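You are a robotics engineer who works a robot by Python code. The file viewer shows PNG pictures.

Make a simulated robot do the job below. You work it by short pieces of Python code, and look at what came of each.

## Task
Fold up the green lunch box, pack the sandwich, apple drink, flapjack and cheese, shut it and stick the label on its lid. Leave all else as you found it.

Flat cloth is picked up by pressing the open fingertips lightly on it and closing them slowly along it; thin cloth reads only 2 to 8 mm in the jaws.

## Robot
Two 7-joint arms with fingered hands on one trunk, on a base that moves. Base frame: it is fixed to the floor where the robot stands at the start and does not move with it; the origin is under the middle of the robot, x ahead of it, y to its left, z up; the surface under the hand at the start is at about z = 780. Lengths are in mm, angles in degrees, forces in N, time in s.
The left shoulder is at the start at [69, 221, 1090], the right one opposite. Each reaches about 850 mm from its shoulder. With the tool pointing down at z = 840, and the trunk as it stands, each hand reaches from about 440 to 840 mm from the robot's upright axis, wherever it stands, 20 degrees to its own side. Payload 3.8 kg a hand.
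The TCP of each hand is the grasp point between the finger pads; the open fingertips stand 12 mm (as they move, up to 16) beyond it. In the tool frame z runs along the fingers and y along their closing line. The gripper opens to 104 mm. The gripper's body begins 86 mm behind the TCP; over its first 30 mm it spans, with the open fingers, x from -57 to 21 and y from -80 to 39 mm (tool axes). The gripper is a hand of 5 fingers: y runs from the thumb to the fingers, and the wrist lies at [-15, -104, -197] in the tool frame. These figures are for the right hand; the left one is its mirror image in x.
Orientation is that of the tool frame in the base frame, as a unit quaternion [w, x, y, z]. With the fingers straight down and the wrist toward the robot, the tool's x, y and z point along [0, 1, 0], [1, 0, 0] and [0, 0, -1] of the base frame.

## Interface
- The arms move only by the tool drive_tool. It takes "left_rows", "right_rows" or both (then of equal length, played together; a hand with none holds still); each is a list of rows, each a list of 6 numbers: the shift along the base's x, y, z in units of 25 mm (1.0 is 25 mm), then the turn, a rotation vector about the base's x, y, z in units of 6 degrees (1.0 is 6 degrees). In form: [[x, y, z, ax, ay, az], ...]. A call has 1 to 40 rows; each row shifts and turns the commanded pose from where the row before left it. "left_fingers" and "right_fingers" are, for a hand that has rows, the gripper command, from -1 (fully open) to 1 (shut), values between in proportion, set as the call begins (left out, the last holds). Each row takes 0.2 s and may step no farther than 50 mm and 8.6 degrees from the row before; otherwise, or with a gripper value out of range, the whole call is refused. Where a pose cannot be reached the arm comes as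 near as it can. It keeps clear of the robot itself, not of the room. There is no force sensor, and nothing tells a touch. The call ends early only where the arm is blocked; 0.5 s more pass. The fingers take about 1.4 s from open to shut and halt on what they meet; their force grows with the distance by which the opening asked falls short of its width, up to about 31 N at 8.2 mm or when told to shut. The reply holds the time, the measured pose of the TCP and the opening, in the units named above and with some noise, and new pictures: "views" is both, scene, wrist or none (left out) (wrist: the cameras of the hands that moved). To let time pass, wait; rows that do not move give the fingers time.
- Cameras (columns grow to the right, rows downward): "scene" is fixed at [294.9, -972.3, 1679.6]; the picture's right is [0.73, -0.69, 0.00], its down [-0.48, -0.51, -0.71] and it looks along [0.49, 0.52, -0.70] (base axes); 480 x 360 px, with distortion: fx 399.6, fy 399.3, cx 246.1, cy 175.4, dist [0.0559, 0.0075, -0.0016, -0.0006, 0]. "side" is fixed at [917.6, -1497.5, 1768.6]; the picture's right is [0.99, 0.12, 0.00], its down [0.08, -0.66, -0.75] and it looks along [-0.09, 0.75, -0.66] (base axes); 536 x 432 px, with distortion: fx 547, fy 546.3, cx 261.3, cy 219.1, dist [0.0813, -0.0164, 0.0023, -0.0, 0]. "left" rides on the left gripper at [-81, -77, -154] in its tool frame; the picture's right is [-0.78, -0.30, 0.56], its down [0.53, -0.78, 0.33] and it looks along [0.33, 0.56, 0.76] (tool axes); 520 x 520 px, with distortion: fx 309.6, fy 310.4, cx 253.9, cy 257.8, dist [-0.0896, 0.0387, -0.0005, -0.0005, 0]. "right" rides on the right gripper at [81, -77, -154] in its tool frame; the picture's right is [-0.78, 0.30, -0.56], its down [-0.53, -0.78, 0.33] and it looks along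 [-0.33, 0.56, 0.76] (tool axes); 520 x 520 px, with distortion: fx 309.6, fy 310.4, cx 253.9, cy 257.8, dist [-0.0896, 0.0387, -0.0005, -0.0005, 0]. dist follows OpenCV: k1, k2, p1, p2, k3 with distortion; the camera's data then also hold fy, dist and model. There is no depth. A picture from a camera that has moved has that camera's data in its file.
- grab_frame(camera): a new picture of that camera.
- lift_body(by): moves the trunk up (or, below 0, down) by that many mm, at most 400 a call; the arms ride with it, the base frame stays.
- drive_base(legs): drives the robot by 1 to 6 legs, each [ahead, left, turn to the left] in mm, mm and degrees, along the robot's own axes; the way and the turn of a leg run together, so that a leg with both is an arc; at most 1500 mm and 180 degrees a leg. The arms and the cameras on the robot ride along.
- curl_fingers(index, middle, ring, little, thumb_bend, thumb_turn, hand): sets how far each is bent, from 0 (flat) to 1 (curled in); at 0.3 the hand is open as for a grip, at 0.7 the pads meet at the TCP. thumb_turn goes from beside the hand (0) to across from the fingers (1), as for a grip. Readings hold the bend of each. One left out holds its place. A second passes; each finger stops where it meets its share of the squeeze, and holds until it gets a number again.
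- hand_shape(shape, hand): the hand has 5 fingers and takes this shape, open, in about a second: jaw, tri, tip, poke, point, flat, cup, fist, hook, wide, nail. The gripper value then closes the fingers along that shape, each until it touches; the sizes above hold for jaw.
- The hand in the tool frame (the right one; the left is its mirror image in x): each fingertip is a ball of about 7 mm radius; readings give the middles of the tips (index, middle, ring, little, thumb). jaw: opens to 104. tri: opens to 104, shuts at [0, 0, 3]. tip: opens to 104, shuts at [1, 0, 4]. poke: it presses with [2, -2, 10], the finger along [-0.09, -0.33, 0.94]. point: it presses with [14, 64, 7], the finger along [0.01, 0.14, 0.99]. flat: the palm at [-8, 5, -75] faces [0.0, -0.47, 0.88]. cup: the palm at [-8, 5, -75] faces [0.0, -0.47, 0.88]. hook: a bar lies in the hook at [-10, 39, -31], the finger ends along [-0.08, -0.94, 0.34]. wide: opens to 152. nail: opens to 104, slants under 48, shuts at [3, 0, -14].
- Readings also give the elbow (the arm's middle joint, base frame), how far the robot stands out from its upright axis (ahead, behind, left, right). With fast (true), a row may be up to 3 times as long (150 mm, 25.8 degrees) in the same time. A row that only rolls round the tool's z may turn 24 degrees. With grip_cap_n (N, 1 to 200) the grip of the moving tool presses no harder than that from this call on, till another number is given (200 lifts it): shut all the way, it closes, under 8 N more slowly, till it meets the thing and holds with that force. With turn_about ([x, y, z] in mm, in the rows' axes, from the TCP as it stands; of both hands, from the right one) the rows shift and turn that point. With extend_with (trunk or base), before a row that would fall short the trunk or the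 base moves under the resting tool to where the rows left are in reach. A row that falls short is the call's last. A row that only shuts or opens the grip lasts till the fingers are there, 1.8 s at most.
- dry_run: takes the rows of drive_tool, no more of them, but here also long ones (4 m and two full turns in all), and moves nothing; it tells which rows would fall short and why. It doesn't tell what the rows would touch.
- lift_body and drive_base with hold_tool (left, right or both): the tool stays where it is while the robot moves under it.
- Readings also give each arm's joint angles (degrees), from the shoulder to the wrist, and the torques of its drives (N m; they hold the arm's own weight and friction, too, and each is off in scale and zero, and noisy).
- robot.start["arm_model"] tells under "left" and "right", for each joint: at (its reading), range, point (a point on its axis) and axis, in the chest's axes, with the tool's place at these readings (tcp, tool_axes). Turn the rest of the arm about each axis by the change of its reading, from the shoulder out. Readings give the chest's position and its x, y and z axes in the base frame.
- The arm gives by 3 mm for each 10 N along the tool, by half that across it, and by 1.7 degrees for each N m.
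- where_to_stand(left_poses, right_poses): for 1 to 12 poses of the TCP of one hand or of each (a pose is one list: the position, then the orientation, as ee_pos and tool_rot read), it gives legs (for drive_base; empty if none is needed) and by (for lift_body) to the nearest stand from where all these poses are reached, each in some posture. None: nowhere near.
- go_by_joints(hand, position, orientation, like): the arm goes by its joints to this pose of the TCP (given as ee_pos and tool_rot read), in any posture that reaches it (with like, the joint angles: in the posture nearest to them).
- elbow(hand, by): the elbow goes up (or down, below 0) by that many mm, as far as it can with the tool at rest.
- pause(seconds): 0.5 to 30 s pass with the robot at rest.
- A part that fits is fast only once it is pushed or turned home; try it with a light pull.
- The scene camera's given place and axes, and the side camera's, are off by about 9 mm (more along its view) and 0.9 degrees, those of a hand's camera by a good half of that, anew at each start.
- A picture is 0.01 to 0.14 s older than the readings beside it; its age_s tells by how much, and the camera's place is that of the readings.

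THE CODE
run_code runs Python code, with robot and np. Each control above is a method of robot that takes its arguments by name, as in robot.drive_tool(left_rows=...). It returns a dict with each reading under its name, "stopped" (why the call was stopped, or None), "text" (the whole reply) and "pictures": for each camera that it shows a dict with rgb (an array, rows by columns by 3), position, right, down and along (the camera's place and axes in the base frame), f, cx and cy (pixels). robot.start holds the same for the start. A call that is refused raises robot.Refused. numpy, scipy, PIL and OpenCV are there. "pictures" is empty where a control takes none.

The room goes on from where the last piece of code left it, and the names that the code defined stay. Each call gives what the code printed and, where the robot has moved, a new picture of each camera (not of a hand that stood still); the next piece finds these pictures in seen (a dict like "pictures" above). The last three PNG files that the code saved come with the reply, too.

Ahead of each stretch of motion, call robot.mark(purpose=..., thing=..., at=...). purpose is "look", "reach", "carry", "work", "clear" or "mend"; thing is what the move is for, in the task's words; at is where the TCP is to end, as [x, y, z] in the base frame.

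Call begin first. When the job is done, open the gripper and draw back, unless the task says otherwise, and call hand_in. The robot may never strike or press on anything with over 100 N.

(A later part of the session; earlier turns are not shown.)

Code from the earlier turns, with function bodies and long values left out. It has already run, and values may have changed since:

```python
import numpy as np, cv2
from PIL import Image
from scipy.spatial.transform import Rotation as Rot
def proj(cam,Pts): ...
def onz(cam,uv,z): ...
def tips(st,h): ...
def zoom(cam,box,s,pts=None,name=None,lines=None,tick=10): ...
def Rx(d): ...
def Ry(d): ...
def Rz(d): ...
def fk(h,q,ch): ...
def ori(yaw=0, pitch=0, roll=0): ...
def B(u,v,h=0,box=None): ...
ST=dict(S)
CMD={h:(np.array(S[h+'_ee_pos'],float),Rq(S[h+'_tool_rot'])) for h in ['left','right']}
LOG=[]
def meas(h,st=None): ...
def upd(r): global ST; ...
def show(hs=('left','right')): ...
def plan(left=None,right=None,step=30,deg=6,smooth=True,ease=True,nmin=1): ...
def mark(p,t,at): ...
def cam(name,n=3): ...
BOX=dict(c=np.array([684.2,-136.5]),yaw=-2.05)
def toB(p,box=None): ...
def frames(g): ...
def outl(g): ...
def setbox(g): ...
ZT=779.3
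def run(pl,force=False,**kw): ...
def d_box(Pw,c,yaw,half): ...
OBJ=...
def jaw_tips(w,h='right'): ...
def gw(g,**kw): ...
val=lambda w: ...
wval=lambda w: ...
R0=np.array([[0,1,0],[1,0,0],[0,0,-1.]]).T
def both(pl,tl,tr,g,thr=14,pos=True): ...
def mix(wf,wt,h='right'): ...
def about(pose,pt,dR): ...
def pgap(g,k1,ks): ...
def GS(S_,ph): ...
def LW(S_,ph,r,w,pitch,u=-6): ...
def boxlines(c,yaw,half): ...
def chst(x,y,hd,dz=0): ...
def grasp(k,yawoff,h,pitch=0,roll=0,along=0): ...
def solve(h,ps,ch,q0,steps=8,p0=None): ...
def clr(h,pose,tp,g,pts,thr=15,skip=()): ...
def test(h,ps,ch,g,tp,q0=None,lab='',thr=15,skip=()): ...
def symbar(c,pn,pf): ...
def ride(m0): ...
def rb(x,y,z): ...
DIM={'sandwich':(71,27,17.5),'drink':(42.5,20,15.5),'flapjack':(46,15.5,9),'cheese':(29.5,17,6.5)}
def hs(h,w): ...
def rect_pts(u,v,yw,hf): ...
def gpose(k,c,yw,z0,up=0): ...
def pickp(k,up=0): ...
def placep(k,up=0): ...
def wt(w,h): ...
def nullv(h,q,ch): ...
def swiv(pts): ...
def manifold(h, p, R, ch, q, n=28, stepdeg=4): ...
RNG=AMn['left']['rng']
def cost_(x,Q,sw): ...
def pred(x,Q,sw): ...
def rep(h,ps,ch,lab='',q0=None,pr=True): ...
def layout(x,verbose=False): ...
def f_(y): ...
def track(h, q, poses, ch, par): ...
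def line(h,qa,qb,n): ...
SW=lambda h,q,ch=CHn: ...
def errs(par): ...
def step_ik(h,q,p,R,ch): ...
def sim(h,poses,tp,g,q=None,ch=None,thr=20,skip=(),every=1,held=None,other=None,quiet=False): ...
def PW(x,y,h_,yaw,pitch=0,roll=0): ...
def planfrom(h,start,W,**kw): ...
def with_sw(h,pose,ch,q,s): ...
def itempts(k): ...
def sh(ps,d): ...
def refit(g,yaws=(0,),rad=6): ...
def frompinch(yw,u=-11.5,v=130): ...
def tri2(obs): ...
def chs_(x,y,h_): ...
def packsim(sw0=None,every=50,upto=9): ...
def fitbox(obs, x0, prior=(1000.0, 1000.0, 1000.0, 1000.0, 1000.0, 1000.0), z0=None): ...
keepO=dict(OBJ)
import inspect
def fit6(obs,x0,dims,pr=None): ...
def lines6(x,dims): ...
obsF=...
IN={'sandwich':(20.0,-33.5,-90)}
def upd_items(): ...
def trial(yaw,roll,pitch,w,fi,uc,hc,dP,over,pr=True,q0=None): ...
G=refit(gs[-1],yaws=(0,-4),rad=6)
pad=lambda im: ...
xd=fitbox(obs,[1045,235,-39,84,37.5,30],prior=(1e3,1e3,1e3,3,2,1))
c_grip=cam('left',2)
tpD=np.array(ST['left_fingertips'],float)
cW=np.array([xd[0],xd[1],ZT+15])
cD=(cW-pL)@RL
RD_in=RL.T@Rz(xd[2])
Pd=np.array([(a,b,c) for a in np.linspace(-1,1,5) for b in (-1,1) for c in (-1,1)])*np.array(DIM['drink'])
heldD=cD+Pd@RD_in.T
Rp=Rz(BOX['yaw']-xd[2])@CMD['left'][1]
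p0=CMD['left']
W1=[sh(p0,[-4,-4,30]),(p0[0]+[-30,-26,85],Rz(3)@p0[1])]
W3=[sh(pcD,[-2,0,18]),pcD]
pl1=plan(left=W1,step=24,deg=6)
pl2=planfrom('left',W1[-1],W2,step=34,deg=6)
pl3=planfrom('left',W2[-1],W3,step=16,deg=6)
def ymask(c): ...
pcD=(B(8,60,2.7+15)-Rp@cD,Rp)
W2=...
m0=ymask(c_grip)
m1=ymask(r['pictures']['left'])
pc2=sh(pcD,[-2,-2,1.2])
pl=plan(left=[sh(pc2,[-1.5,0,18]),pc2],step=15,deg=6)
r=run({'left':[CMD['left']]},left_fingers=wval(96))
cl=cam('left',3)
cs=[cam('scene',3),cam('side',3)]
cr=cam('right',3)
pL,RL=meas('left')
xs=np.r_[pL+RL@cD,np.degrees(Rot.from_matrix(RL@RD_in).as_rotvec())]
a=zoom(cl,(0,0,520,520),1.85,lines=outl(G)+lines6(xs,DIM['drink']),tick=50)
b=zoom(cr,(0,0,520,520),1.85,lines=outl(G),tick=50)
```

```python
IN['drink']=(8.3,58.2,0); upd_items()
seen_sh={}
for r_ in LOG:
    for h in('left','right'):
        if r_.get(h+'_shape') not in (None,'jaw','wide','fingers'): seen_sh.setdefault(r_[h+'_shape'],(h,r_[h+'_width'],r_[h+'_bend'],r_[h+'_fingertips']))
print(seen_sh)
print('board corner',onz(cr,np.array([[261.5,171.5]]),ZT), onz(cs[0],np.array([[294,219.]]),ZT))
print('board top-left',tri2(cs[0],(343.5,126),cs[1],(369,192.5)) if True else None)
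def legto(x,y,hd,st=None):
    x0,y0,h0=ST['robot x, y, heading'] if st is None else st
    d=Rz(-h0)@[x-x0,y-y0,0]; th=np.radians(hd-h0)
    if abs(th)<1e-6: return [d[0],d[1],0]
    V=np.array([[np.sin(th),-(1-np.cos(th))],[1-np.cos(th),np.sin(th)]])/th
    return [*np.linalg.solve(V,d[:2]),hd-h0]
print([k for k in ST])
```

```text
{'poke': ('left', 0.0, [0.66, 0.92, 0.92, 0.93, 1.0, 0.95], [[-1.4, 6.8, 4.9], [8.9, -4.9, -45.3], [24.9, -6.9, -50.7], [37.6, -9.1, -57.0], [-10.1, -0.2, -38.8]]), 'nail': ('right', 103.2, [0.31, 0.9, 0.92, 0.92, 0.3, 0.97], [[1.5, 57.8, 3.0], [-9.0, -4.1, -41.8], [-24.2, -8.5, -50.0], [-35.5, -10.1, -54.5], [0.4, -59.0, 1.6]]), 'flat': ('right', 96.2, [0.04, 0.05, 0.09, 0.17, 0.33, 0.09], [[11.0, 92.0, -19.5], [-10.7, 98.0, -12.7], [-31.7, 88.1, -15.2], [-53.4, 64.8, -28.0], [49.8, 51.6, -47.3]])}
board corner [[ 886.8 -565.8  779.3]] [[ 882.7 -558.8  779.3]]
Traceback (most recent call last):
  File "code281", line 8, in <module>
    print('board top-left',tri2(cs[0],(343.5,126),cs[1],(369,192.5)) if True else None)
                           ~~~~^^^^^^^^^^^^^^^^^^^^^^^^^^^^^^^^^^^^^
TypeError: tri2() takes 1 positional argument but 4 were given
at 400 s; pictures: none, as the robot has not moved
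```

```python
def legto(x,y,hd,st=None):
    x0,y0,h0=ST['robot x, y, heading'] if st is None else st
    d=Rz(-h0)@[x-x0,y-y0,0]; th=np.radians(hd-h0)
    if abs(th)<1e-6: return [d[0],d[1],0]
    V=np.array([[np.sin(th),-(1-np.cos(th))],[1-np.cos(th),np.sin(th)]])/th
    return [*np.linalg.solve(V,d[:2]),hd-h0]
def arcpose(leg,f,st=None):
    x0,y0,h0=ST['robot x, y, heading'] if st is None else st; th=np.radians(leg[2]*f)+1e-9
    V=np.array([[np.sin(th),-(1-np.cos(th))],[1-np.cos(th),np.sin(th)]])/th; d=Rz(h0)@np.r_[V@(np.array(leg[:2])*f),0]
    return (x0+d[0],y0+d[1],h0+leg[2]*f)
def rode(ps,a,b): 
    D=Rz(b[2]-a[2]); return (np.array([b[0],b[1],0])+D@(ps[0]-[a[0],a[1],0]),D@ps[1])
print([k for k in ST]); A0=tuple(ST['robot x, y, heading']); print(A0)
try: print(tri2([(cs[0],(343.5,126)),(cs[1],(369,192.5))]))
except Exception as ex: print(ex)
SB=(238,-175,-4); leg=legto(*SB); print(leg)
e_=CMD['left']; WL=[sh(e_,[-3,0,34]),(e_[0]+[-16,4,72],ori(0,4,6)),PW(775,-135,116,-8,4,2)]
plL=plan(left=WL,step=26,deg=6)['left']; tL=np.array(ST['left_fingertips'],float)
qL=sim('left',plL,tL,G,thr=16,every=10)
for f in np.linspace(0,1,6):
    b=arcpose(leg,f); ch=chs_(*b)
    for h,ps,q,t in (('left',WL[-1],qL,tL),('right',CMD['right'],ST['right_joint angles'],np.array(ST['right_fingertips']))):
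        p=rode(ps,A0,b); pts=fk(h,np.array(q,float),ch)[2] if False else step_ik(h,np.array(q,float),p[0],p[1],ch)[2]
        print('%.1f'%f,h,np.round(p[0]),'elb',np.round(pts[3]),clr(h,p,t,G,pts,40))
    print('   lift corners',np.round([(np.array([b[0],b[1],0])+Rz(b[2])@[164,s*133,0])[:2] for s in (1,-1)]).tolist())
```

```text
['stopped', 'text', 'clock', 'left_ee_pos', 'left_tool_rot', 'left_width', 'left_shape', 'left_bend', 'left_fingertips', 'left_joint angles', 'left_joint torques', 'left_elbow', 'right_ee_pos', 'right_tool_rot', 'right_width', 'right_shape', 'right_bend', 'right_fingertips', 'right_joint angles', 'right_joint torques', 'right_elbow', 'trunk travel left (down, up)', 'robot x, y, heading', 'stands out', 'chest position', 'chest axes', 'pictures', 'arm_model', "left joints allow a turn about the tool's z of", "right joints allow a turn about the tool's z of", 'left hand out of reach, approached as far as the arm can']
(229.2, -55.2, -30.5)
(array([1026.5, -566.6, 1044.1]), array([ 0. ,  0.1,  0. , -0. ]))
[np.float64(44.323870100084186), np.float64(-112.80459192375903), 26.5]
0 [808, -155, 815] m15(j6) d448 sw33 elb [560, 110, 918] K/mid6:14 drink/mid8:3
5 [775, -135, 895] m12(j6) d360 sw34 elb [556, 155, 919] 
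0.0 left [ 775. -135.  895.] elb [557. 154. 918.] F/th8:25 IL/th8:37
0.0 right [ 592. -505.  955.] elb [ 191. -526. 1009.] 
   lift corners [[438.0, -24.0], [303.0, -253.0]]
0.2 left [ 777. -108.  895.] elb [533. 159. 918.] F/th8:26 lid/mid5:38 dL/mid5:39 SL/th8:26 IL/th8:23
0.2 right [ 629. -494.  955.] elb [ 232. -551. 1009.] 
   lift corners [[432.0, -29.0], [318.0, -269.0]]
0.4 left [777. -82. 895.] elb [509. 162. 918.] F/th8:26 dL/mid5:38 SL/th8:20 IL/th8:21
0.4 right [ 665. -479.  955.] elb [ 275. -573. 1009.] 
   lift corners [[426.0, -34.0], [335.0, -284.0]]
0.6 left [775. -55. 895.] elb [485. 163. 918.] F/th8:32 SL/th8:28 IL/th8:32
0.6 right [ 700. -461.  955.] elb [ 320. -591. 1009.] 
   lift corners [[420.0, -40.0], [353.0, -298.0]]
0.8 left [770. -29. 895.] elb [461. 162. 918.] 
0.8 right [ 733. -440.  955.] elb [ 366. -604. 1009.] 
   lift corners [[415.0, -47.0], [372.0, -309.0]]
1.0 left [762.  -3. 895.] elb [438. 158. 918.] 
1.0 right [ 763. -416.  955.] elb [ 413. -613. 1009.] 
   lift corners [[411.0, -54.0], [392.0, -319.0]]
at 400 s; pictures: none, as the robot has not moved
```

```python
def tri_tips(w,h):
    t=jaw_tips(min(w,104),'left').copy(); t[:,2]-=2.0; t[0,0]=-8; t[1,0]=8.5; t[2]=[24.5,-8,-50]; t[3]=[36,-10,-55]
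    return t*([1,1,1] if h=='left' else [-1,1,1])
OBJ['board']=((955,-802,913),0,(72,240,134))
def HS(h,psi,tilt=0,roll=90):
    s=1 if h=='left' else -1
    return Rz(BOX['yaw']-s*psi)@Ry(tilt)@Rx(-s*roll)@Ry(-90)@R0
def fpt(g,s,a,b,off=0):
    R,t=frames(g)['dL' if s>0 else 'dR']; return R@np.array([166.5+a,s*(123+b),off])+t
def tpt(g,r,v,off=0):
    R,t=frames(g)['tuck']; return R@np.array([332.5+r,v,off])+t
def lpt(g,a,v,off=0):
    R,t=frames(g)['lid']; return R@np.array([166.5+a,v,off])+t
def test_stand(SB,verbose=True):
    ch=chs_(*SB); sL=rode(WL[-1],A0,SB); sR=rode(CMD['right'],A0,SB); qR=np.array(ST['right_joint angles'],float)
    fx=OBJ['flapjack']; pF=(np.array([fx[0][0],fx[0][1],ZT+13]),ori(fx[1],0,0)); cF=(B(-57,-42,2.7+13),ori(BOX['yaw']+90,0,0))
    print('-- right to flapjack'); p1=planfrom('right',sR,[sh(pF,[-12,8,60]),sh(pF,[0,0,30]),pF],step=30,deg=7)
    qR=sim('right',p1,tri_tips(104,'right'),G,q=qR,ch=ch,thr=12,every=50,skip=('flapjack','table'))
    print('-- carry'); p2=planfrom('right',pF,[sh(pF,[-8,3,45]),PW(775,-440,100,30),PW(748,-340,116,70),sh(cF,[0,-4,92]),sh(cF,[0,0,45]),cF],step=32,deg=7.5)
    qR=sim('right',p2,tri_tips(88,'right'),G,q=qR,ch=ch,thr=8,every=6,skip=('flapjack','table'))
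    cx=OBJ['cheese']; pC=(np.array([cx[0][0],cx[0][1],ZT+12.5]),ori(cx[1],0,0)); cC=(B(-58,57,2.7+12.5),ori(BOX['yaw']-90,0,0))
    print('-- left to cheese'); p3=planfrom('left',sL,[PW(830,95,100,-15),sh(pC,[-6,-3,50]),pC],step=32,deg=7.5)
    q=sim('left',p3,tri_tips(80,'left'),G,q=qL,ch=ch,thr=15,every=6,skip=('cheese','table'))
    print('-- carry'); p4=planfrom('left',pC,[sh(pC,[-8,-5,45]),PW(800,50,100,-62),PW(755,-70,112,-80),sh(cC,[0,4,92]),sh(cC,[0,0,45]),cC],step=32,deg=7.5)
    q=sim('left',p4,tri_tips(58,'left'),G,q=q,ch=ch,thr=8,every=6,skip=('cheese','table'))
    return q,qR,cC,cF,ch
res=test_stand(SB)
```

```text
-- right to flapjack
0 [769, -427, 948] m33(j6) d407 sw53 elb [411, -615, 1009] 
7 [836, -511, 806] m53(j6) d500 sw53 elb [410, -591, 978] board/palm:10
8 [836, -511, 792] m55(j6) d505 sw53 elb [409, -589, 974] board/palm:10
-- carry
0 [835, -510, 810] m52(j6) d497 sw53 elb [409, -593, 979] 
6 [767, -421, 884] m42(j4) d438 sw56 elb [398, -615, 998] 
12 [748, -293, 893] m30(j6) d478 sw49 elb [470, -549, 994] 
17 [749, -257, 795] m35(j6) d520 sw48 elb [475, -511, 970] base/mid8:1
-- left to cheese
0 [770, 10, 895] m16(j6) d361 sw35 elb [434, 169, 922] 
6 [856, 118, 870] m39(j6) d493 sw41 elb [457, 216, 972] 
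11 [894, 145, 792] m43(j6) d586 sw36 elb [509, 181, 995] 
-- carry
0 [892, 144, 809] m41(j6) d580 sw36 elb [507, 186, 996] 
6 [792, 35, 882] m28(j6) d471 sw41 elb [459, 210, 968] 
12 [745, -149, 888] m24(j6) d463 sw36 elb [505, 129, 957] 
15 [745, -158, 810] m32(j6) d485 sw37 elb [487, 123, 937] IL/th4:7
16 [745, -158, 794] m33(j6) d489 sw37 elb [483, 122, 934] base/mid8:-1 IL/th4:7 drink/ring5:4
at 400 s; pictures: none, as the robot has not moved
```

```python
def tuck_arc(g0,phis,pitches,r=57,v=-5,th=None):
    out=[]; gs=[]
    for i,(ph,pi) in enumerate(zip(phis,pitches)):
        g=gw(g0,tuck=ph,lid=g0['lid'] if th is None else th[i]); R_=ori(BOX['yaw'],pi,0); out.append((tpt(g,r,v)-R_@[0,0,3],R_)); gs.append(g)
    return out,gs
def flap_arc(g0,h,seq,a=116,b=54):
    s=1 if h=='left' else -1; out=[]; gs=[]
    for de,th,psi,tilt in seq:
        g=gw(g0,dL=de,dR=de,lid=th); R_=HS(h,psi,tilt); out.append((fpt(g,s,a,b)-R_@[0,0,3],R_)); gs.append(g)
    return out,gs
def test_close(res,pi0=30):
    qL_,qR_,cC,cF,ch=res
    phis=np.linspace(0,130,14); pis=np.interp(phis,[0,30,130],[pi0,pi0+12,100]); ta,gs=tuck_arc(G,phis,pis)
    print('-- right to tuck'); p=planfrom('right',cF,[sh(cF,[0,0,95]),(B(-50,-30,230),ori(45,15)),(B(10,-5,335),ori(5,pi0)),(ta[0][0]+[0,0,32],ta[0][1]),ta[0]],step=35,deg=7.5)
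    q=sim('right',p,tri_tips(40,'right'),G,q=qR_,ch=ch,thr=3,every=5,skip=('flapjack','table'))
    print('-- arc'); q=sim('right',ta,tri_tips(2,'right'),gs,q=q,ch=ch,thr=12,every=3,skip=('tuck',))
    g1=gw(G,tuck=72); seq=[(d,G['lid'],np.interp(d,[0,100],[60,27]),5) for d in np.linspace(0,100,8)]+[(100,t,27,5) for t in np.linspace(18,58,6)]
    for h,qq,st in (('right',q,ta[-1]),('left',qL_,cC)):
        s=1 if h=='left' else -1; fa,gs=flap_arc(g1,h,seq); pre=(fa[0][0]-fa[0][1]@[0,0,1]*0+Rz(BOX['yaw'])@[0,s*32,0],fa[0][1])
        W=[sh(st,[-70,0,5]),(B(-10,s*150,205),HS(h,25,5,55)),(B(50,s*225,197),HS(h,50,5,85)),pre,fa[0]] if h=='right' else [sh(st,[0,0,95]),(B(-30,s*150,170),HS(h,60,50,90)),(B(50,s*228,195),HS(h,60,12,90)),pre,fa[0]]
        print('--',h,'to flap'); p=planfrom(h,st,W,step=35,deg=7.5); qq=sim(h,p,tri_tips(40,h),g1,q=qq,ch=ch,thr=0,every=5,skip=('cheese','flapjack'))
        print('-- arc'); qq=sim(h,fa,tri_tips(2,h),gs,q=qq,ch=ch,thr=20,every=3,skip=('dL','dR','cheese','flapjack'))
test_close(res)
```

```text
-- right to tuck
0 [749, -257, 814] m34(j6) d514 sw48 elb [477, -514, 975] 
5 [750, -254, 945] m35(j6) d451 sw46 elb [474, -544, 995] 
10 [759, -241, 1030] m26(j4) d373 sw46 elb [467, -551, 994] 
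15 [818, -218, 1115] m25(j6) d397 sw47 elb [525, -481, 1026] 
18 [873, -216, 1084] m34(j6) d445 sw46 elb [529, -467, 1026] 
-- arc
0 [873, -216, 1084] m34(j6) d445 sw46 elb [529, -467, 1026] 
3 [845, -217, 1073] m31(j4) d397 sw48 elb [501, -494, 993] 
6 [826, -217, 1050] m27(j4) d378 sw49 elb [458, -516, 957] 
9 [821, -218, 1020] m36(j4) d414 sw49 elb [432, -518, 936] 
12 [831, -217, 991] m44(j2) d490 sw54 elb [444, -494, 933] 
13 [837, -217, 983] m40(j6) d520 sw56 elb [454, -477, 935] F/flange:-8
-- right to flap
0 [815, -217, 985] m40(j6) d503 sw55 elb [443, -489, 930] 
5 [774, -257, 988] m37(j7) d428 sw53 elb [400, -540, 928] 
10 [799, -362, 984] m6(j7) d382 sw67 elb [359, -621, 980] 
15 [859, -436, 976] m1(j7) d443 sw65 elb [344, -632, 988] 
18 [889, -390, 975] m1(j7) d479 sw71 elb [396, -627, 1014] 
-- arc
0 [889, -390, 975] m1(j7) d479 sw71 elb [396, -627, 1014] 
3 [851, -376, 972] m2(j7) d412 sw67 elb [363, -628, 993] 
6 [833, -341, 970] m6(j7) d384 sw55 elb [373, -590, 953] 
9 [803, -328, 946] m4(j7) d374 sw50 elb [359, -576, 934] 
11 [783, -329, 916] m1(j7) d375 sw48 elb [335, -574, 925] SR/lit5:16 IR/lit6:17
12 [776, -329, 900] m1(j7) d381 sw43 elb [316, -562, 912] F/lit8:5 tuck/th3:19 SR/lit6:0 IR/lit7:3
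13 [772, -329, 883] m1(j7) d389 sw38 elb [297, -545, 899] F/lit8:-7 tuck/th3:10 SR/lit7:-8 IR/ring7:-3
-- left to flap
0 [745, -158, 815] m31(j6) d483 sw37 elb [488, 123, 938] 
5 [745, -155, 907] m29(j6) d438 sw33 elb [487, 135, 942] 
10 [749, -135, 925] m28(j4) d380 sw28 elb [435, 146, 911] 
15 [758, -101, 936] m17(j4) d333 sw20 elb [388, 124, 883] 
20 [773, -56, 952] m12(j4) d311 sw9 elb [364, 81, 868] 
25 [862, 12, 975] m30(j2) d408 sw6 elb [367, 82, 868] 
27 [878, -31, 975] m25(j2) d421 sw1 elb [376, 52, 868] 
-- arc
0 [878, -31, 975] m25(j2) d421 sw1 elb [376, 52, 868] 
3 [841, -47, 972] m5(j2) d370 sw-20 elb [319, -44, 872] 
6 [825, -84, 970] m1(j2) d367 sw-26 elb [285, -69, 881] 
9 [796, -98, 946] m1(j2) d369 sw-30 elb [251, -70, 886] 
11 [776, -99, 916] m1(j2) d373 sw-33 elb [227, -68, 892] SL/lit5:16 IL/lit6:18
12 [769, -99, 900] m1(j2) d379 sw-34 elb [219, -67, 893] F/lit8:5 tuck/th3:19 SL/lit6:0 IL/lit7:3
13 [765, -99, 883] m2(j2) d388 sw-33 elb [216, -58, 891] F/lit8:-7 tuck/th3:10 SL/lit7:-8 IL/ring7:-3
at 400 s; pictures: none, as the robot has not moved
```

```python
print(RNG)
ch=chs_(*SB); g1=gw(G,tuck=72)
def swrange(h,ps,ch,q0):
    q,ep,er,pts=solve(h,ps,ch,q0,steps=6)
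    if ep>1.5 or er>1: return 'SHORT %.0f %.0f'%(ep,er)
    M=manifold(h,ps[0],ps[1],ch,q,n=40); Q=np.array([m[0] for m in M]); sw=np.array([m[1] for m in M]); el=np.array([m[2][3] for m in M])
    mg=np.minimum(Q-RNG[:,0],RNG[:,1]-Q).min(1); cl_=d_box(el,*OBJ['table'])-58; ok=(mg>10)&(cl_>15)
    return ('sw %.0f..%.0f'%(sw[ok].min(),sw[ok].max()) if ok.any() else 'NONE')+' best m%.0f at %.0f'%(mg.max(),sw[mg.argmax()])
for roll in (90,70):
  for h,q0 in (('left',res[0]),('right',res[1])):
    s=1 if h=='left' else -1
    for de,th,psi,tilt in ((0,8,60,10),(50,8,42,10),(100,8,27,10),(100,50,27,5)):
        g=gw(g1,dL=de,dR=de,lid=th); R_=HS(h,psi,tilt,roll); ps=(fpt(g,s,116,54)-R_@[0,0,3],R_); nrm=frames(g)['dL' if s>0 else 'dR'][0][:,2]
        print(roll,h,de,th,'misalign %.0f'%np.degrees(np.arccos(abs(nrm@R_[:,1]))),swrange(h,ps,ch,q0))
```

```text
[[ -66.  170.]
 [ -23.  147.]
 [-147.  147.]
 [   2.  144.]
 [-164.  164.]
 [-115.  115.]
 [-172.  172.]]
90 left 0 8 misalign 30 sw -17..73 best m37 at 17
90 left 50 8 misalign 4 sw -14..60 best m23 at 3
90 left 100 8 misalign 37 sw -14..52 best m26 at 8
90 left 100 50 misalign 35 sw -20..89 best m28 at 2
90 right 0 8 misalign 30 sw -22..79 best m52 at 75
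90 right 50 8 misalign 4 sw -15..69 best m32 at 52
90 right 100 8 misalign 37 sw -12..55 best m28 at 8
90 right 100 50 misalign 35 sw -19..26 best m28 at 2
70 left 0 8 misalign 30 sw -19..57 best m42 at 25
70 left 50 8 misalign 17 sw -13..61 best m27 at 6
70 left 100 8 misalign 45 sw -14..68 best m29 at 8
70 left 100 50 misalign 44 SHORT 8 7
70 right 0 8 misalign 30 sw -25..57 best m54 at 38
70 right 50 8 misalign 17 sw -12..60 best m36 at 43
70 right 100 8 misalign 45 sw -15..64 best m32 at 12
70 right 100 50 misalign 44 NONE best m7 at -23
at 400 s; pictures: none, as the robot has not moved
```

```python
mark('clear','apple drink',WL[-1][0])
r=run({'left':plL}); cl=cam('left',1); c_out=cam('left',3)
SB=(238,-190,-3); leg=legto(*SB); print(leg)
for f in np.linspace(0,1,5):
    b=arcpose(leg,f); p=rode(meas('left'),A0,b); print(np.round(p[0]),clr('left',p,tL,G,step_ik('left',np.array(ST['left_joint angles'],float),p[0],p[1],chs_(*b))[2],30))
m0={h:meas(h) for h in('left','right')}
mark('reach','flapjack',[836,-510,793])
r=upd(robot.drive_base(legs=[[round(float(x),1) for x in leg]])); ride(m0); print(r['text'].split('\n')[0],ST['robot x, y, heading'],ST['chest position']); show()
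cl=cam('left',1); cl=cam('left',3); cr=cam('right',3); cs=[cam('scene',3),cam('side',3)]
a=zoom(c_out,(0,0,520,520),2,lines=outl(G),tick=50); Image.fromarray(a).save('a.png')
a=zoom(cl,(0,0,520,520),1.85,lines=outl(G)+boxlines(*OBJ['cheese']),tick=50); b=zoom(cr,(0,0,520,520),1.85,lines=outl(G)+boxlines(*OBJ['flapjack']),tick=50); Image.fromarray(np.hstack([a,b])).save('b.png')
```

```text
[np.float64(47.73233200616337), np.float64(-127.76735615067116), 27.5]
[ 774. -135.  894.] F/th8:23
[ 776. -103.  894.] F/th8:24 SL/th8:23 IL/th8:20
[773. -71. 894.] F/th8:24 SL/th8:20 IL/th8:22
[768. -39. 894.] 
[758.  -9. 894.] 
clock: 403.8 [240.6, -189.7, -2.8] [250.6, -186.6, 1158.0]
left tcp [760.   -8.3 892.8] err [-1.1 -0.3 -1.5] rot err [ 0.1 -0.  -0.4] w 95.3 wide bend [0.33, 0.33, 0.33, 0.33, 0.33, 0.98] 
   q [30.3, 27.7, -25.3, 120.8, 3.5, -102.2, 48.4] tq [11.64, 1.78, 3.97, 4.64, -0.63, 0.55, -0.02] elb [433.3, 149.4, 919.8]
right tcp [ 772.2 -419.6  955.2] err [ 1.6 -0.6 -1.2] rot err [-0.1 -0.5 -0.4] w 55.6 jaw bend [0.49, 0.48, 0.49, 0.48, 0.49, 1.0] 
   q [47.6, 47.2, -28.1, 110.6, 53.9, -81.8, 15.2] tq [12.97, 4.47, 7.54, 3.26, -0.29, 0.88, 0.06] elb [423.9, -622.7, 1011.9]
at 404 s; pictures: scene, right, left, side, a.png, b.png
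```

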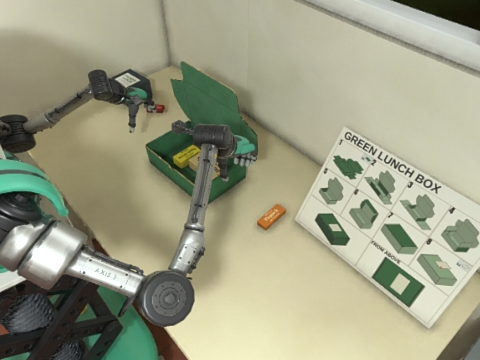

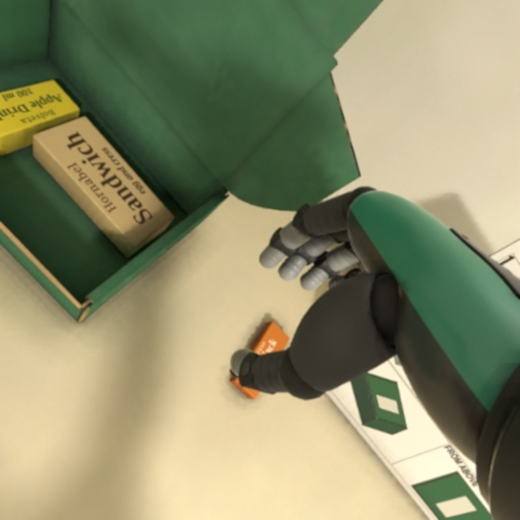

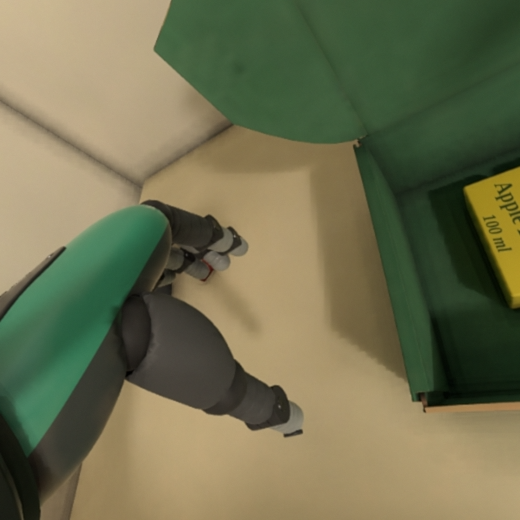

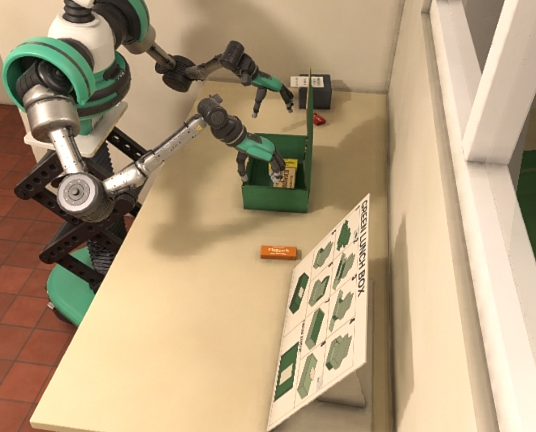

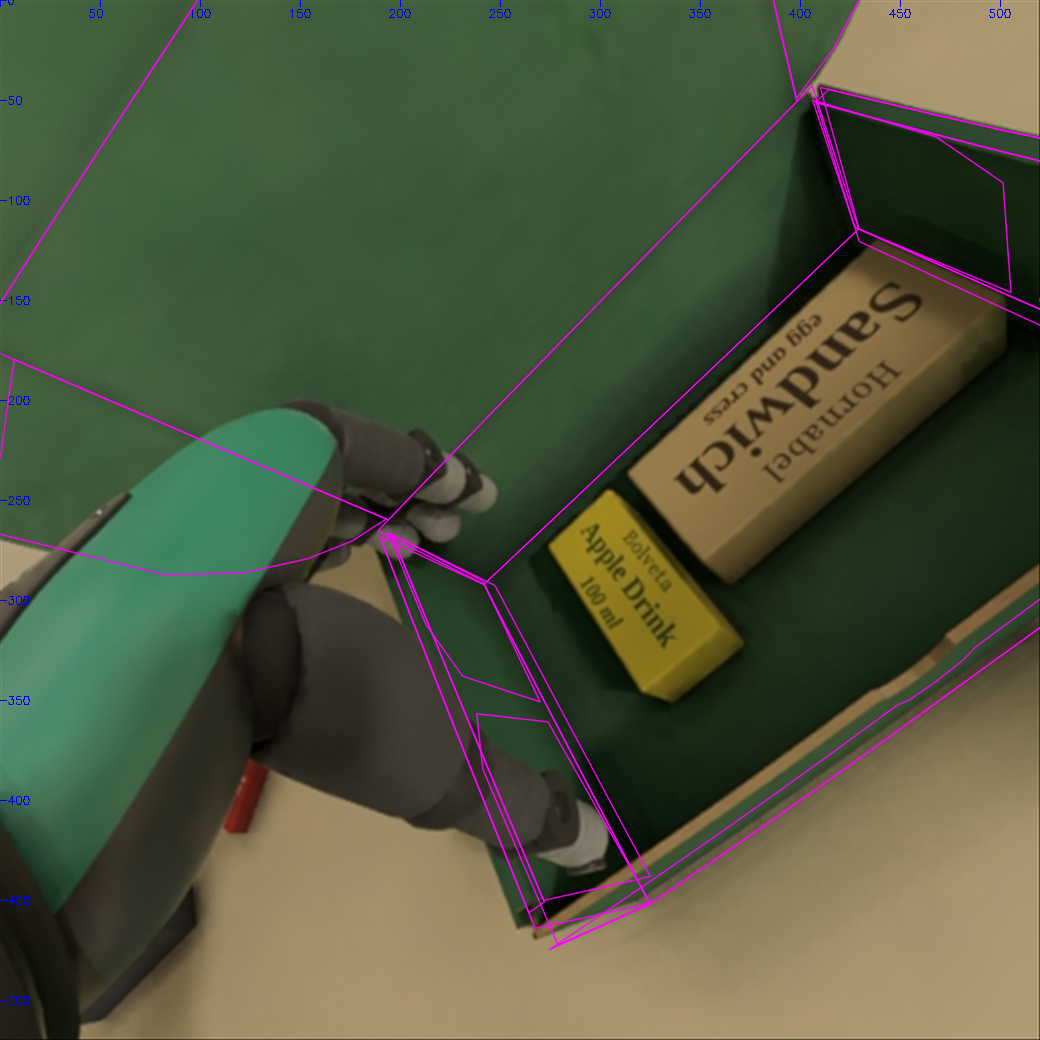

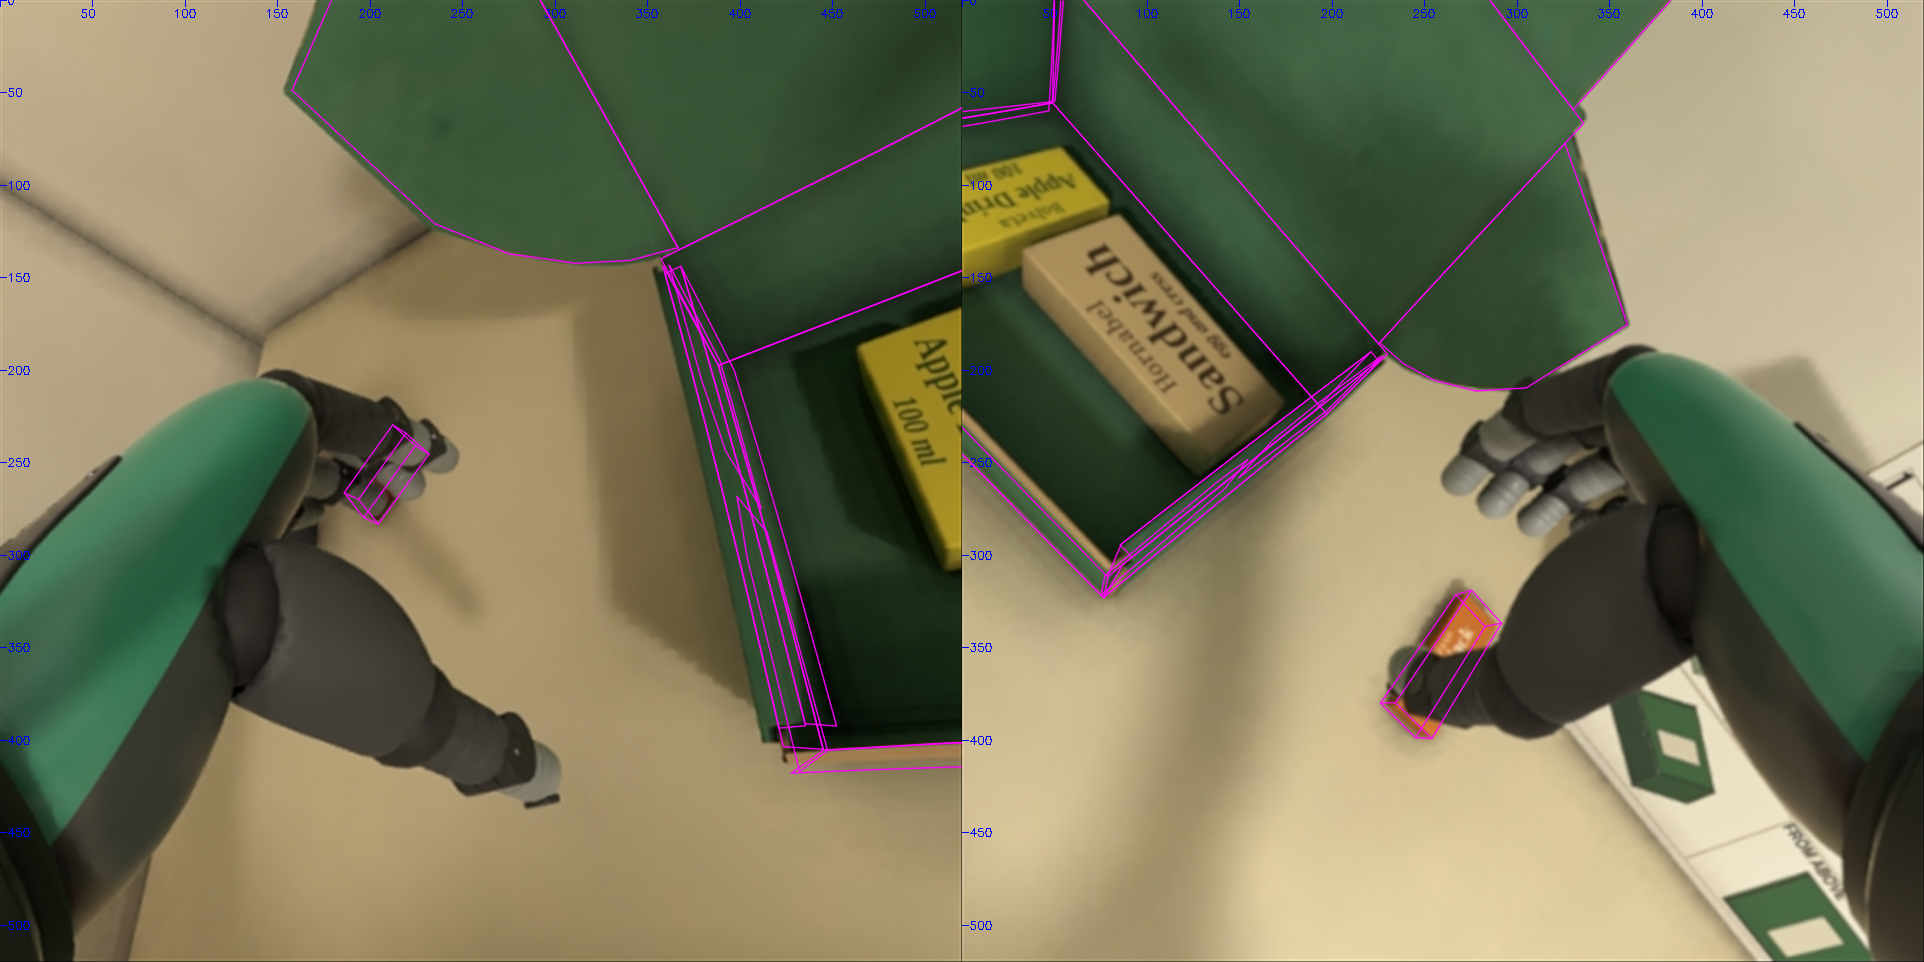

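```python
G=gw(G,F=89.5,x=G['x']+1.0); setbox(G); upd_items()
fx=OBJ['flapjack']; pF=(np.array([fx[0][0],fx[0][1],ZT+13]),ori(fx[1],0,0))
mark('reach','flapjack',pF[0])
r=upd(robot.hand_shape(shape='tri',hand='right')); print(ST['right_width'],ST['right_bend'],ST['right_fingertips'])
tR=np.array(ST['right_fingertips'],float)
pl=plan(right=[sh(pF,[-18,14,85]),sh(pF,[-3,2,38])],step=30,deg=6)
sim('right',pl['right'],tR,G,thr=20,every=50)
r=run(pl); show(['right'])
cr=cam('right',1); cr=cam('right',3)
a=zoom(cr,(130,180,400,450),4,lines=boxlines(*OBJ['flapjack'])); Image.fromarray(a).save('a.png')
```

```text
98.3 [0.31, 0.3, 0.93, 0.93, 0.33, 0.98] [[9.2, 57.1, 4.3], [-9.2, 58.3, 4.1], [-26.5, -6.6, -52.4], [-36.8, -9.2, -56.8], [-0.1, -59.4, 1.7]]
0 [777, -432, 949] m33(j6) d409 sw53 elb [421, -624, 1010] 
5 [830, -506, 845] m47(j6) d474 sw54 elb [413, -612, 988] board/palm:18
6 [833, -509, 830] m49(j6) d482 sw54 elb [414, -609, 984] board/palm:14
right tcp [ 835.4 -508.5  830. ] err [ 1.9  0.1 -0.3] rot err [-0.2 -0.3 -0.3] w 103.0 tri bend [0.31, 0.3, 0.95, 0.96, 0.3, 0.97] 
   q [41.6, 43.6, -30.0, 89.4, 40.9, -65.3, 17.8] tq [14.71, 4.85, 6.99, 3.96, -0.33, 0.67, 0.0] elb [413.6, -606.4, 980.2]
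at 407 s; pictures: scene, right, side, a.png
```

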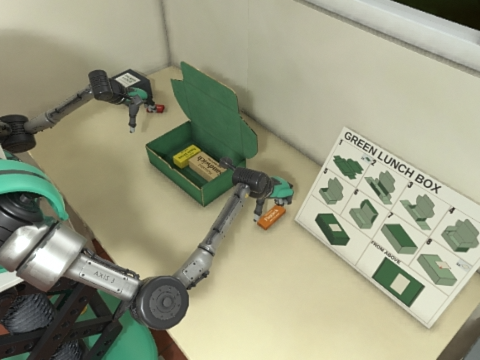

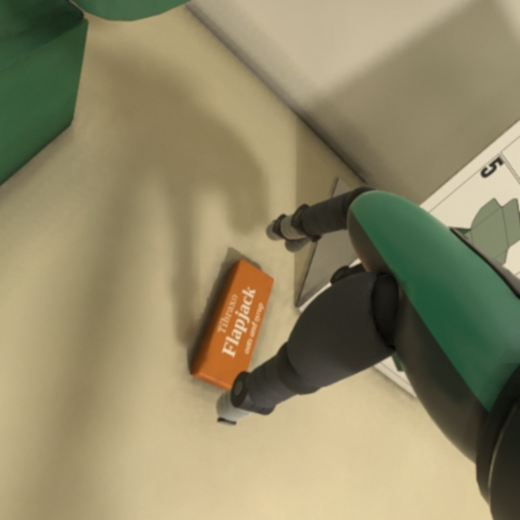

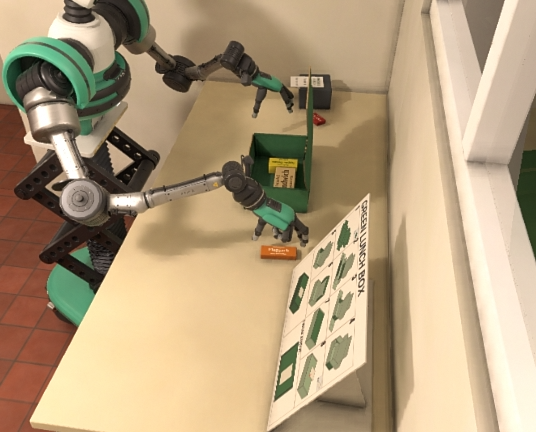

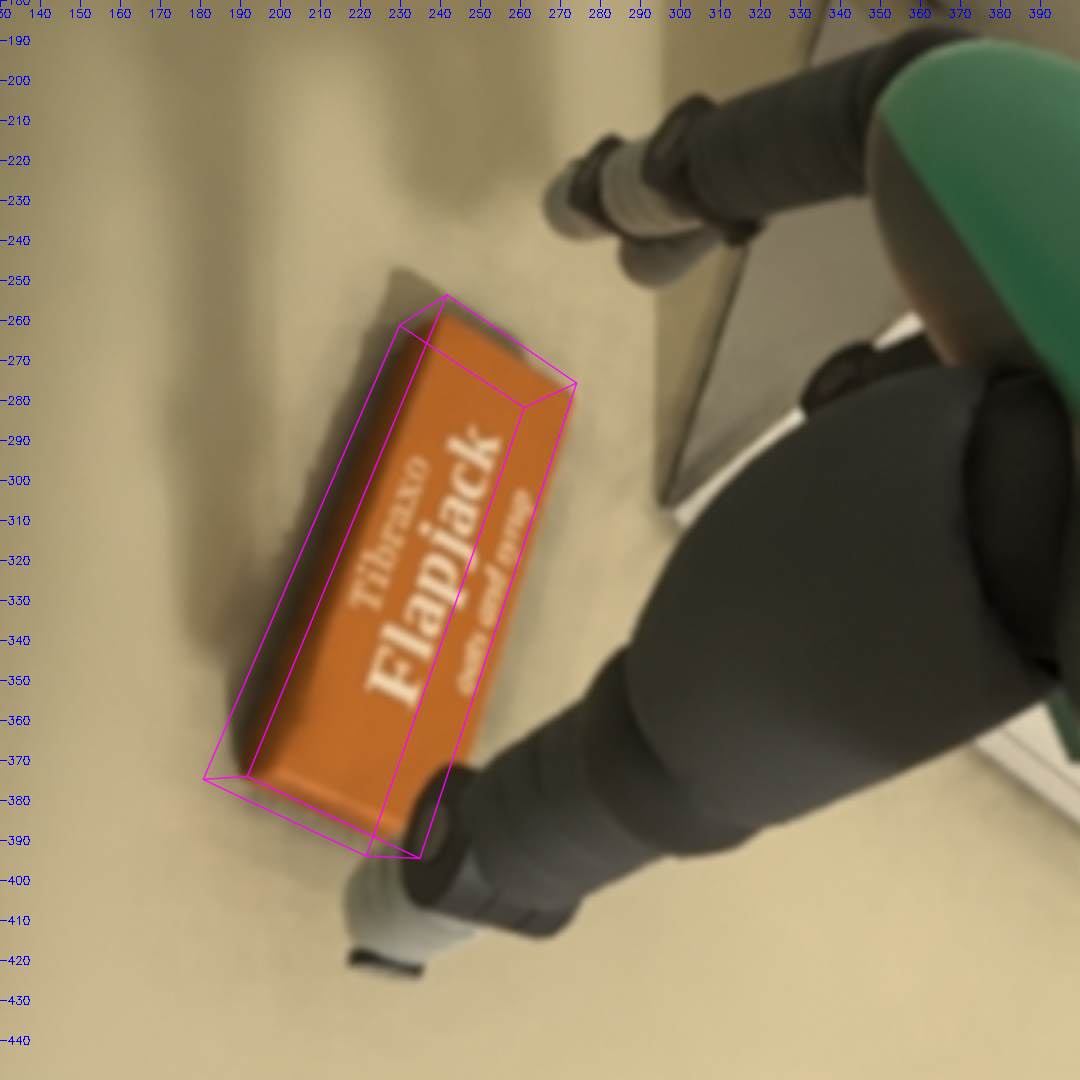

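```python
T_=tips(ST,'right'); print(np.round(proj(cr,T_),1))
obs=[(cr,(1,1,1),(240.5,257.5),1),(cr,(1,-1,1),(275,278),1),(cr,(-1,1,1),(199,370.5),1),(cr,(-1,1,0),(190,373.5),1),(cr,(1,1,0),(231.5,262),1)]
xf=fitbox(obs,[836,-511,2,88,31,17],prior=(1e3,1e3,1e3,4,2,1))
xf2=fitbox(obs+obsF[:0]+[(cs[1],s,p,0.7) for c,s,p,w in obsF[5:]],xf,prior=(1e3,1e3,1e3,4,2,1))
a=zoom(cr,(170,200,340,440),4.5,lines=boxlines((xf[0],xf[1],ZT+xf[5]/2),xf[2],xf[3:]/2),pts=T_); Image.fromarray(a).save('a.png')
print(ST['right_fingertips'])
```

```text
[[274.4 232.5]
 [293.1 245.1]
 [365.4 323.8]
 [388.8 335.6]
 [226.5 412.1]]
fit [ 838.6 -514.1    4.4   87.5   32.8   15.9] res [ 0.9 -0.8 -0.3 -0.3  0.5  1.  -0.6 -1.1 -0.6  1.2]
fit [ 838.3 -513.7    4.3   87.3   32.3   16.1] res [ 0.9 -0.7 -0.7 -0.4  0.2  1.1 -1.  -1.  -0.7  1.5  1.   0.4  0.5  0.5  0.5  1.8  0.9  1.8  0.6  1.   0.6  1. ]
[[9.0, 56.4, 2.9], [-9.1, 58.6, 4.2], [-25.2, -7.3, -55.9], [-36.2, -9.0, -61.3], [-0.3, -60.2, 1.9]]
at 407 s; pictures: a.png
```

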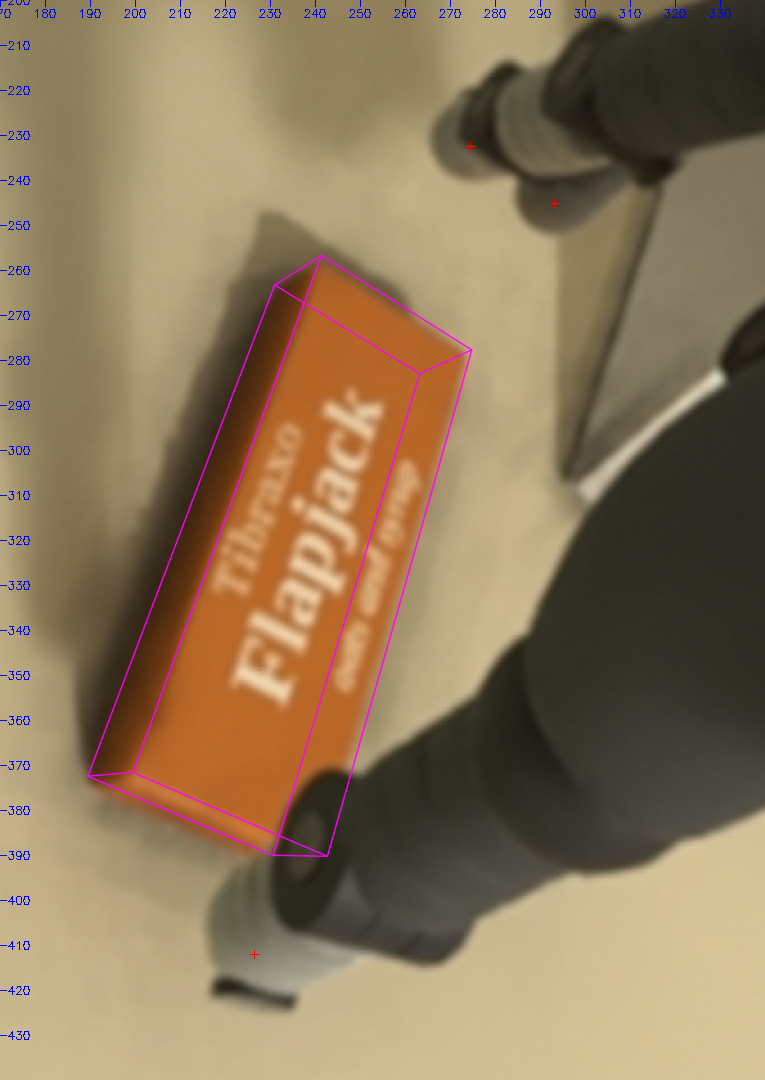

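```python
OBJ['flapjack']=((838.5,-513.9,ZT+8),4.3,(43.7,16.2,8)); DIM['flapjack']=(43.7,16.2,8)
pF=(np.array([838.5,-513.9,ZT+13.2])+Rz(4.3)@[1.2,0,0],ori(4.7,0.3,0))
pl=plan(right=[sh(pF,[-2,0,22]),sh(pF,[-1.7,0,0.3])],step=15,deg=5)
r=run(pl); show(['right'])
cr=cam('right',1); cr=cam('right',3); T_=tips(ST,'right')
print(np.round((T_-[838.5,-513.9,ZT])@Rz(4.3),1))
a=zoom(cr,(170,180,370,440),4,lines=boxlines(*OBJ['flapjack']),pts=T_); Image.fromarray(a).save('a.png')
```

```text
right tcp [ 841.2 -515.7  791.1] err [ 3.2 -1.9 -1.7] rot err [-0.2 -0.8 -0.4] w 103.0 tri bend [0.31, 0.3, 0.95, 0.96, 0.3, 0.97] 
   q [40.0, 42.0, -30.8, 83.8, 41.7, -58.6, 12.7] tq [14.36, 5.16, 6.94, 4.62, -0.26, 0.89, 0.07] elb [412.4, -602.8, 973.9]
[[ 59.    7.    9.9]
 [ 61.2 -11.1   8.7]
 [ -5.8 -26.9  67.7]
 [ -7.6 -37.9  73.1]
 [-57.6  -2.3   8.8]]
at 408 s; pictures: scene, right, side, a.png
```

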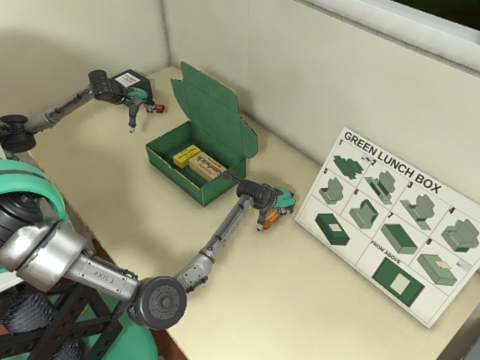

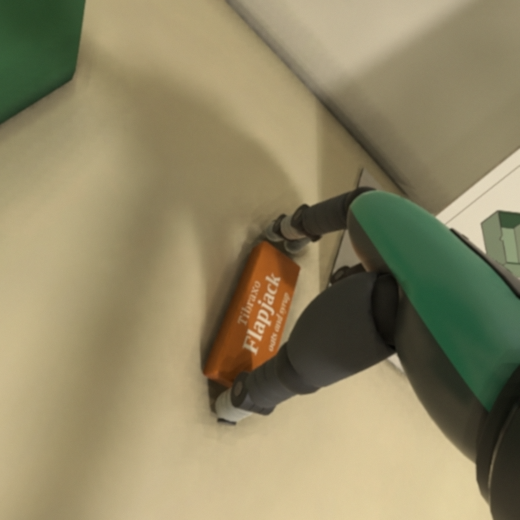

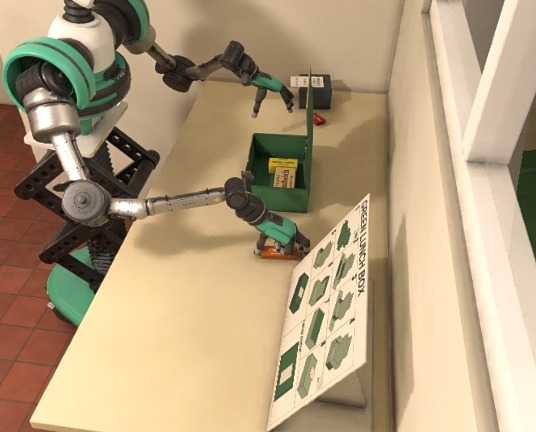

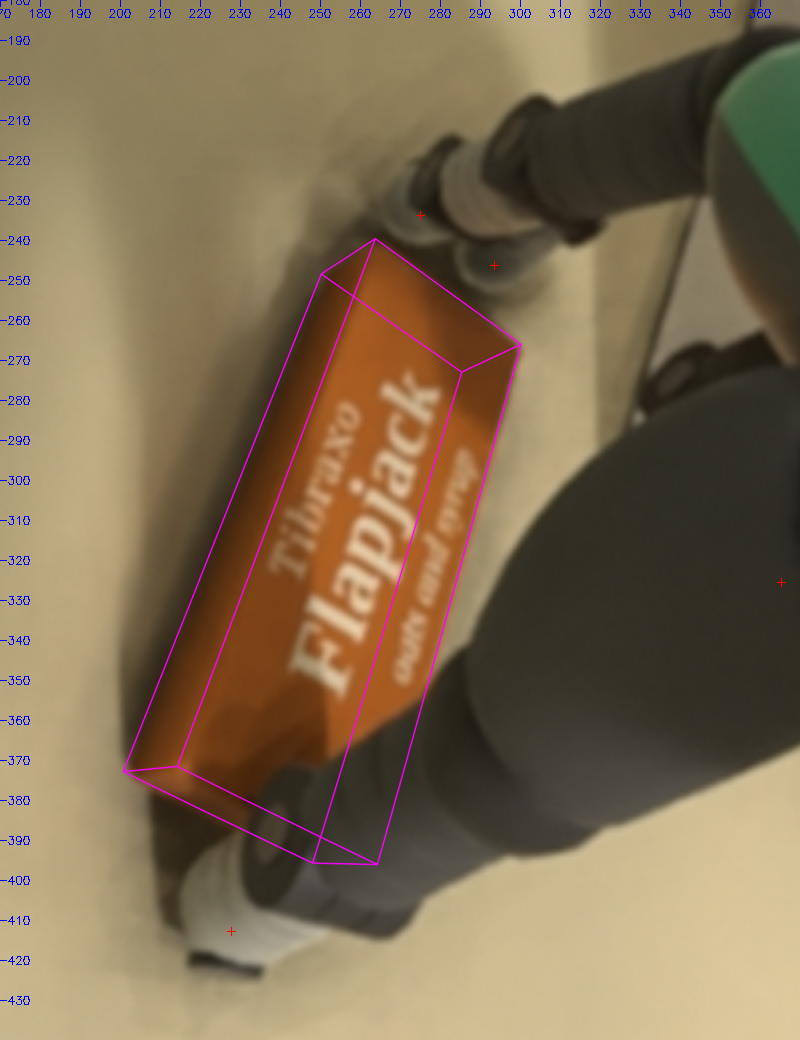

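```python
def omask(c):
    a=c['rgb'].astype(float); m=(a[...,2]<0.42*a[...,0])&(a[...,1]<0.65*a[...,0])&(a[...,0]>45)
    m[:220]=0; m[:,:180]=0; m[420:]=0; m[:,330:]=0; ys,xs_=np.nonzero(m); return len(ys),round(xs_.mean(),1),round(ys.mean(),1)
r=run({'right':[CMD['right']]},right_fingers=val(79),grip_cap_n=14); show(['right']); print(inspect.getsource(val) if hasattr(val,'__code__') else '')
cr=cam('right',1); c_grip=cam('right',2); tpF=np.array(ST['right_fingertips'],float); print(tpF)
pR,RR=meas('right'); T_=tips(ST,'right'); mid=((T_[0]+T_[1])/2+T_[4])/2; print(np.round((T_-[838.5,-513.9,ZT])@Rz(4.3),1))
cW=np.array([838.5,-513.9,ZT+8])+Rz(4.3)@[((mid-[838.5,-513.9,ZT])@Rz(4.3))[0],0,0]; cF_=(cW-pR)@RR; RF_in=RR.T@Rz(4.3)
Pf=np.array([(a,b,c) for a in np.linspace(-1,1,5) for b in (-1,1) for c in (-1,1)])*np.array(DIM['flapjack']); heldF=cF_+Pf@RF_in.T
keepO['flapjack2']=OBJ.pop('flapjack')
Rp=Rz(BOX['yaw']+90-4.3)@CMD['right'][1]; pcF=(B(-54,-43,2.7+8)-Rp@cF_,Rp); print(toB(pcF[0]))
p0=CMD['right']
W1=[sh(p0,[-3,2,25]),(p0[0]+[-22,22,62],Rz(8)@p0[1])]
W2=[PW(778,-425,108,40),PW(754,-335,118,72),sh(pcF,[0,-6,96]),sh(pcF,[0,0,72]),sh(pcF,[0,0,42])]
pl1=plan(right=W1,step=24,deg=6); pl2=planfrom('right',W1[-1],W2,step=32,deg=7.5); pl3=planfrom('right',W2[-1],[pcF],step=15,deg=6)
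q=sim('right',pl1['right']+pl2+pl3,tpF,G,thr=16,held=heldF,every=5)
```

```text
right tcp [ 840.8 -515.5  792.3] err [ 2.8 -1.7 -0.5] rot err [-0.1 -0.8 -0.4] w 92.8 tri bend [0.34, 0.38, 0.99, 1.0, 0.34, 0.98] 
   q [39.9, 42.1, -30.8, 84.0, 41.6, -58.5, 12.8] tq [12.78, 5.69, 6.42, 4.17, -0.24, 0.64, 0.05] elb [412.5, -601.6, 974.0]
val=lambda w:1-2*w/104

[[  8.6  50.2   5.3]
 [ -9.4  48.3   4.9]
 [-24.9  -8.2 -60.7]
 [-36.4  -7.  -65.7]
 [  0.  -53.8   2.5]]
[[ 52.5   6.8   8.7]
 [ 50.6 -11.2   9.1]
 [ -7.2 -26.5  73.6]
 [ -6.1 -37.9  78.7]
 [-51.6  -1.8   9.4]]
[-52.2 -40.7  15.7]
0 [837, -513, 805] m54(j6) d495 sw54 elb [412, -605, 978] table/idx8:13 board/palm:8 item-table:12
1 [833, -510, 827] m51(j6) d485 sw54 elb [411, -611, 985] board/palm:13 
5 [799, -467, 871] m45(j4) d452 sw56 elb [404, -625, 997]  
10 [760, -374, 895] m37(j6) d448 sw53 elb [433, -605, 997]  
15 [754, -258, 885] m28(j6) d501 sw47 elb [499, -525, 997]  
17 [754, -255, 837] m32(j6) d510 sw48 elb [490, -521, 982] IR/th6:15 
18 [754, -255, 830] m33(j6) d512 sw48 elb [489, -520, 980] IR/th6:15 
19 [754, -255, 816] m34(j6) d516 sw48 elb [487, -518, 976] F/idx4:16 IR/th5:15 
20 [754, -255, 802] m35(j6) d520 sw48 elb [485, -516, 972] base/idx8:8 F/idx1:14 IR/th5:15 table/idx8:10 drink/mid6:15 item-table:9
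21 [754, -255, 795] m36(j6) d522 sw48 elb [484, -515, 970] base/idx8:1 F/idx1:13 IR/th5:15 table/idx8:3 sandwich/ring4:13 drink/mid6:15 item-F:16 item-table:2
at 410 s; pictures: scene, right, side
```

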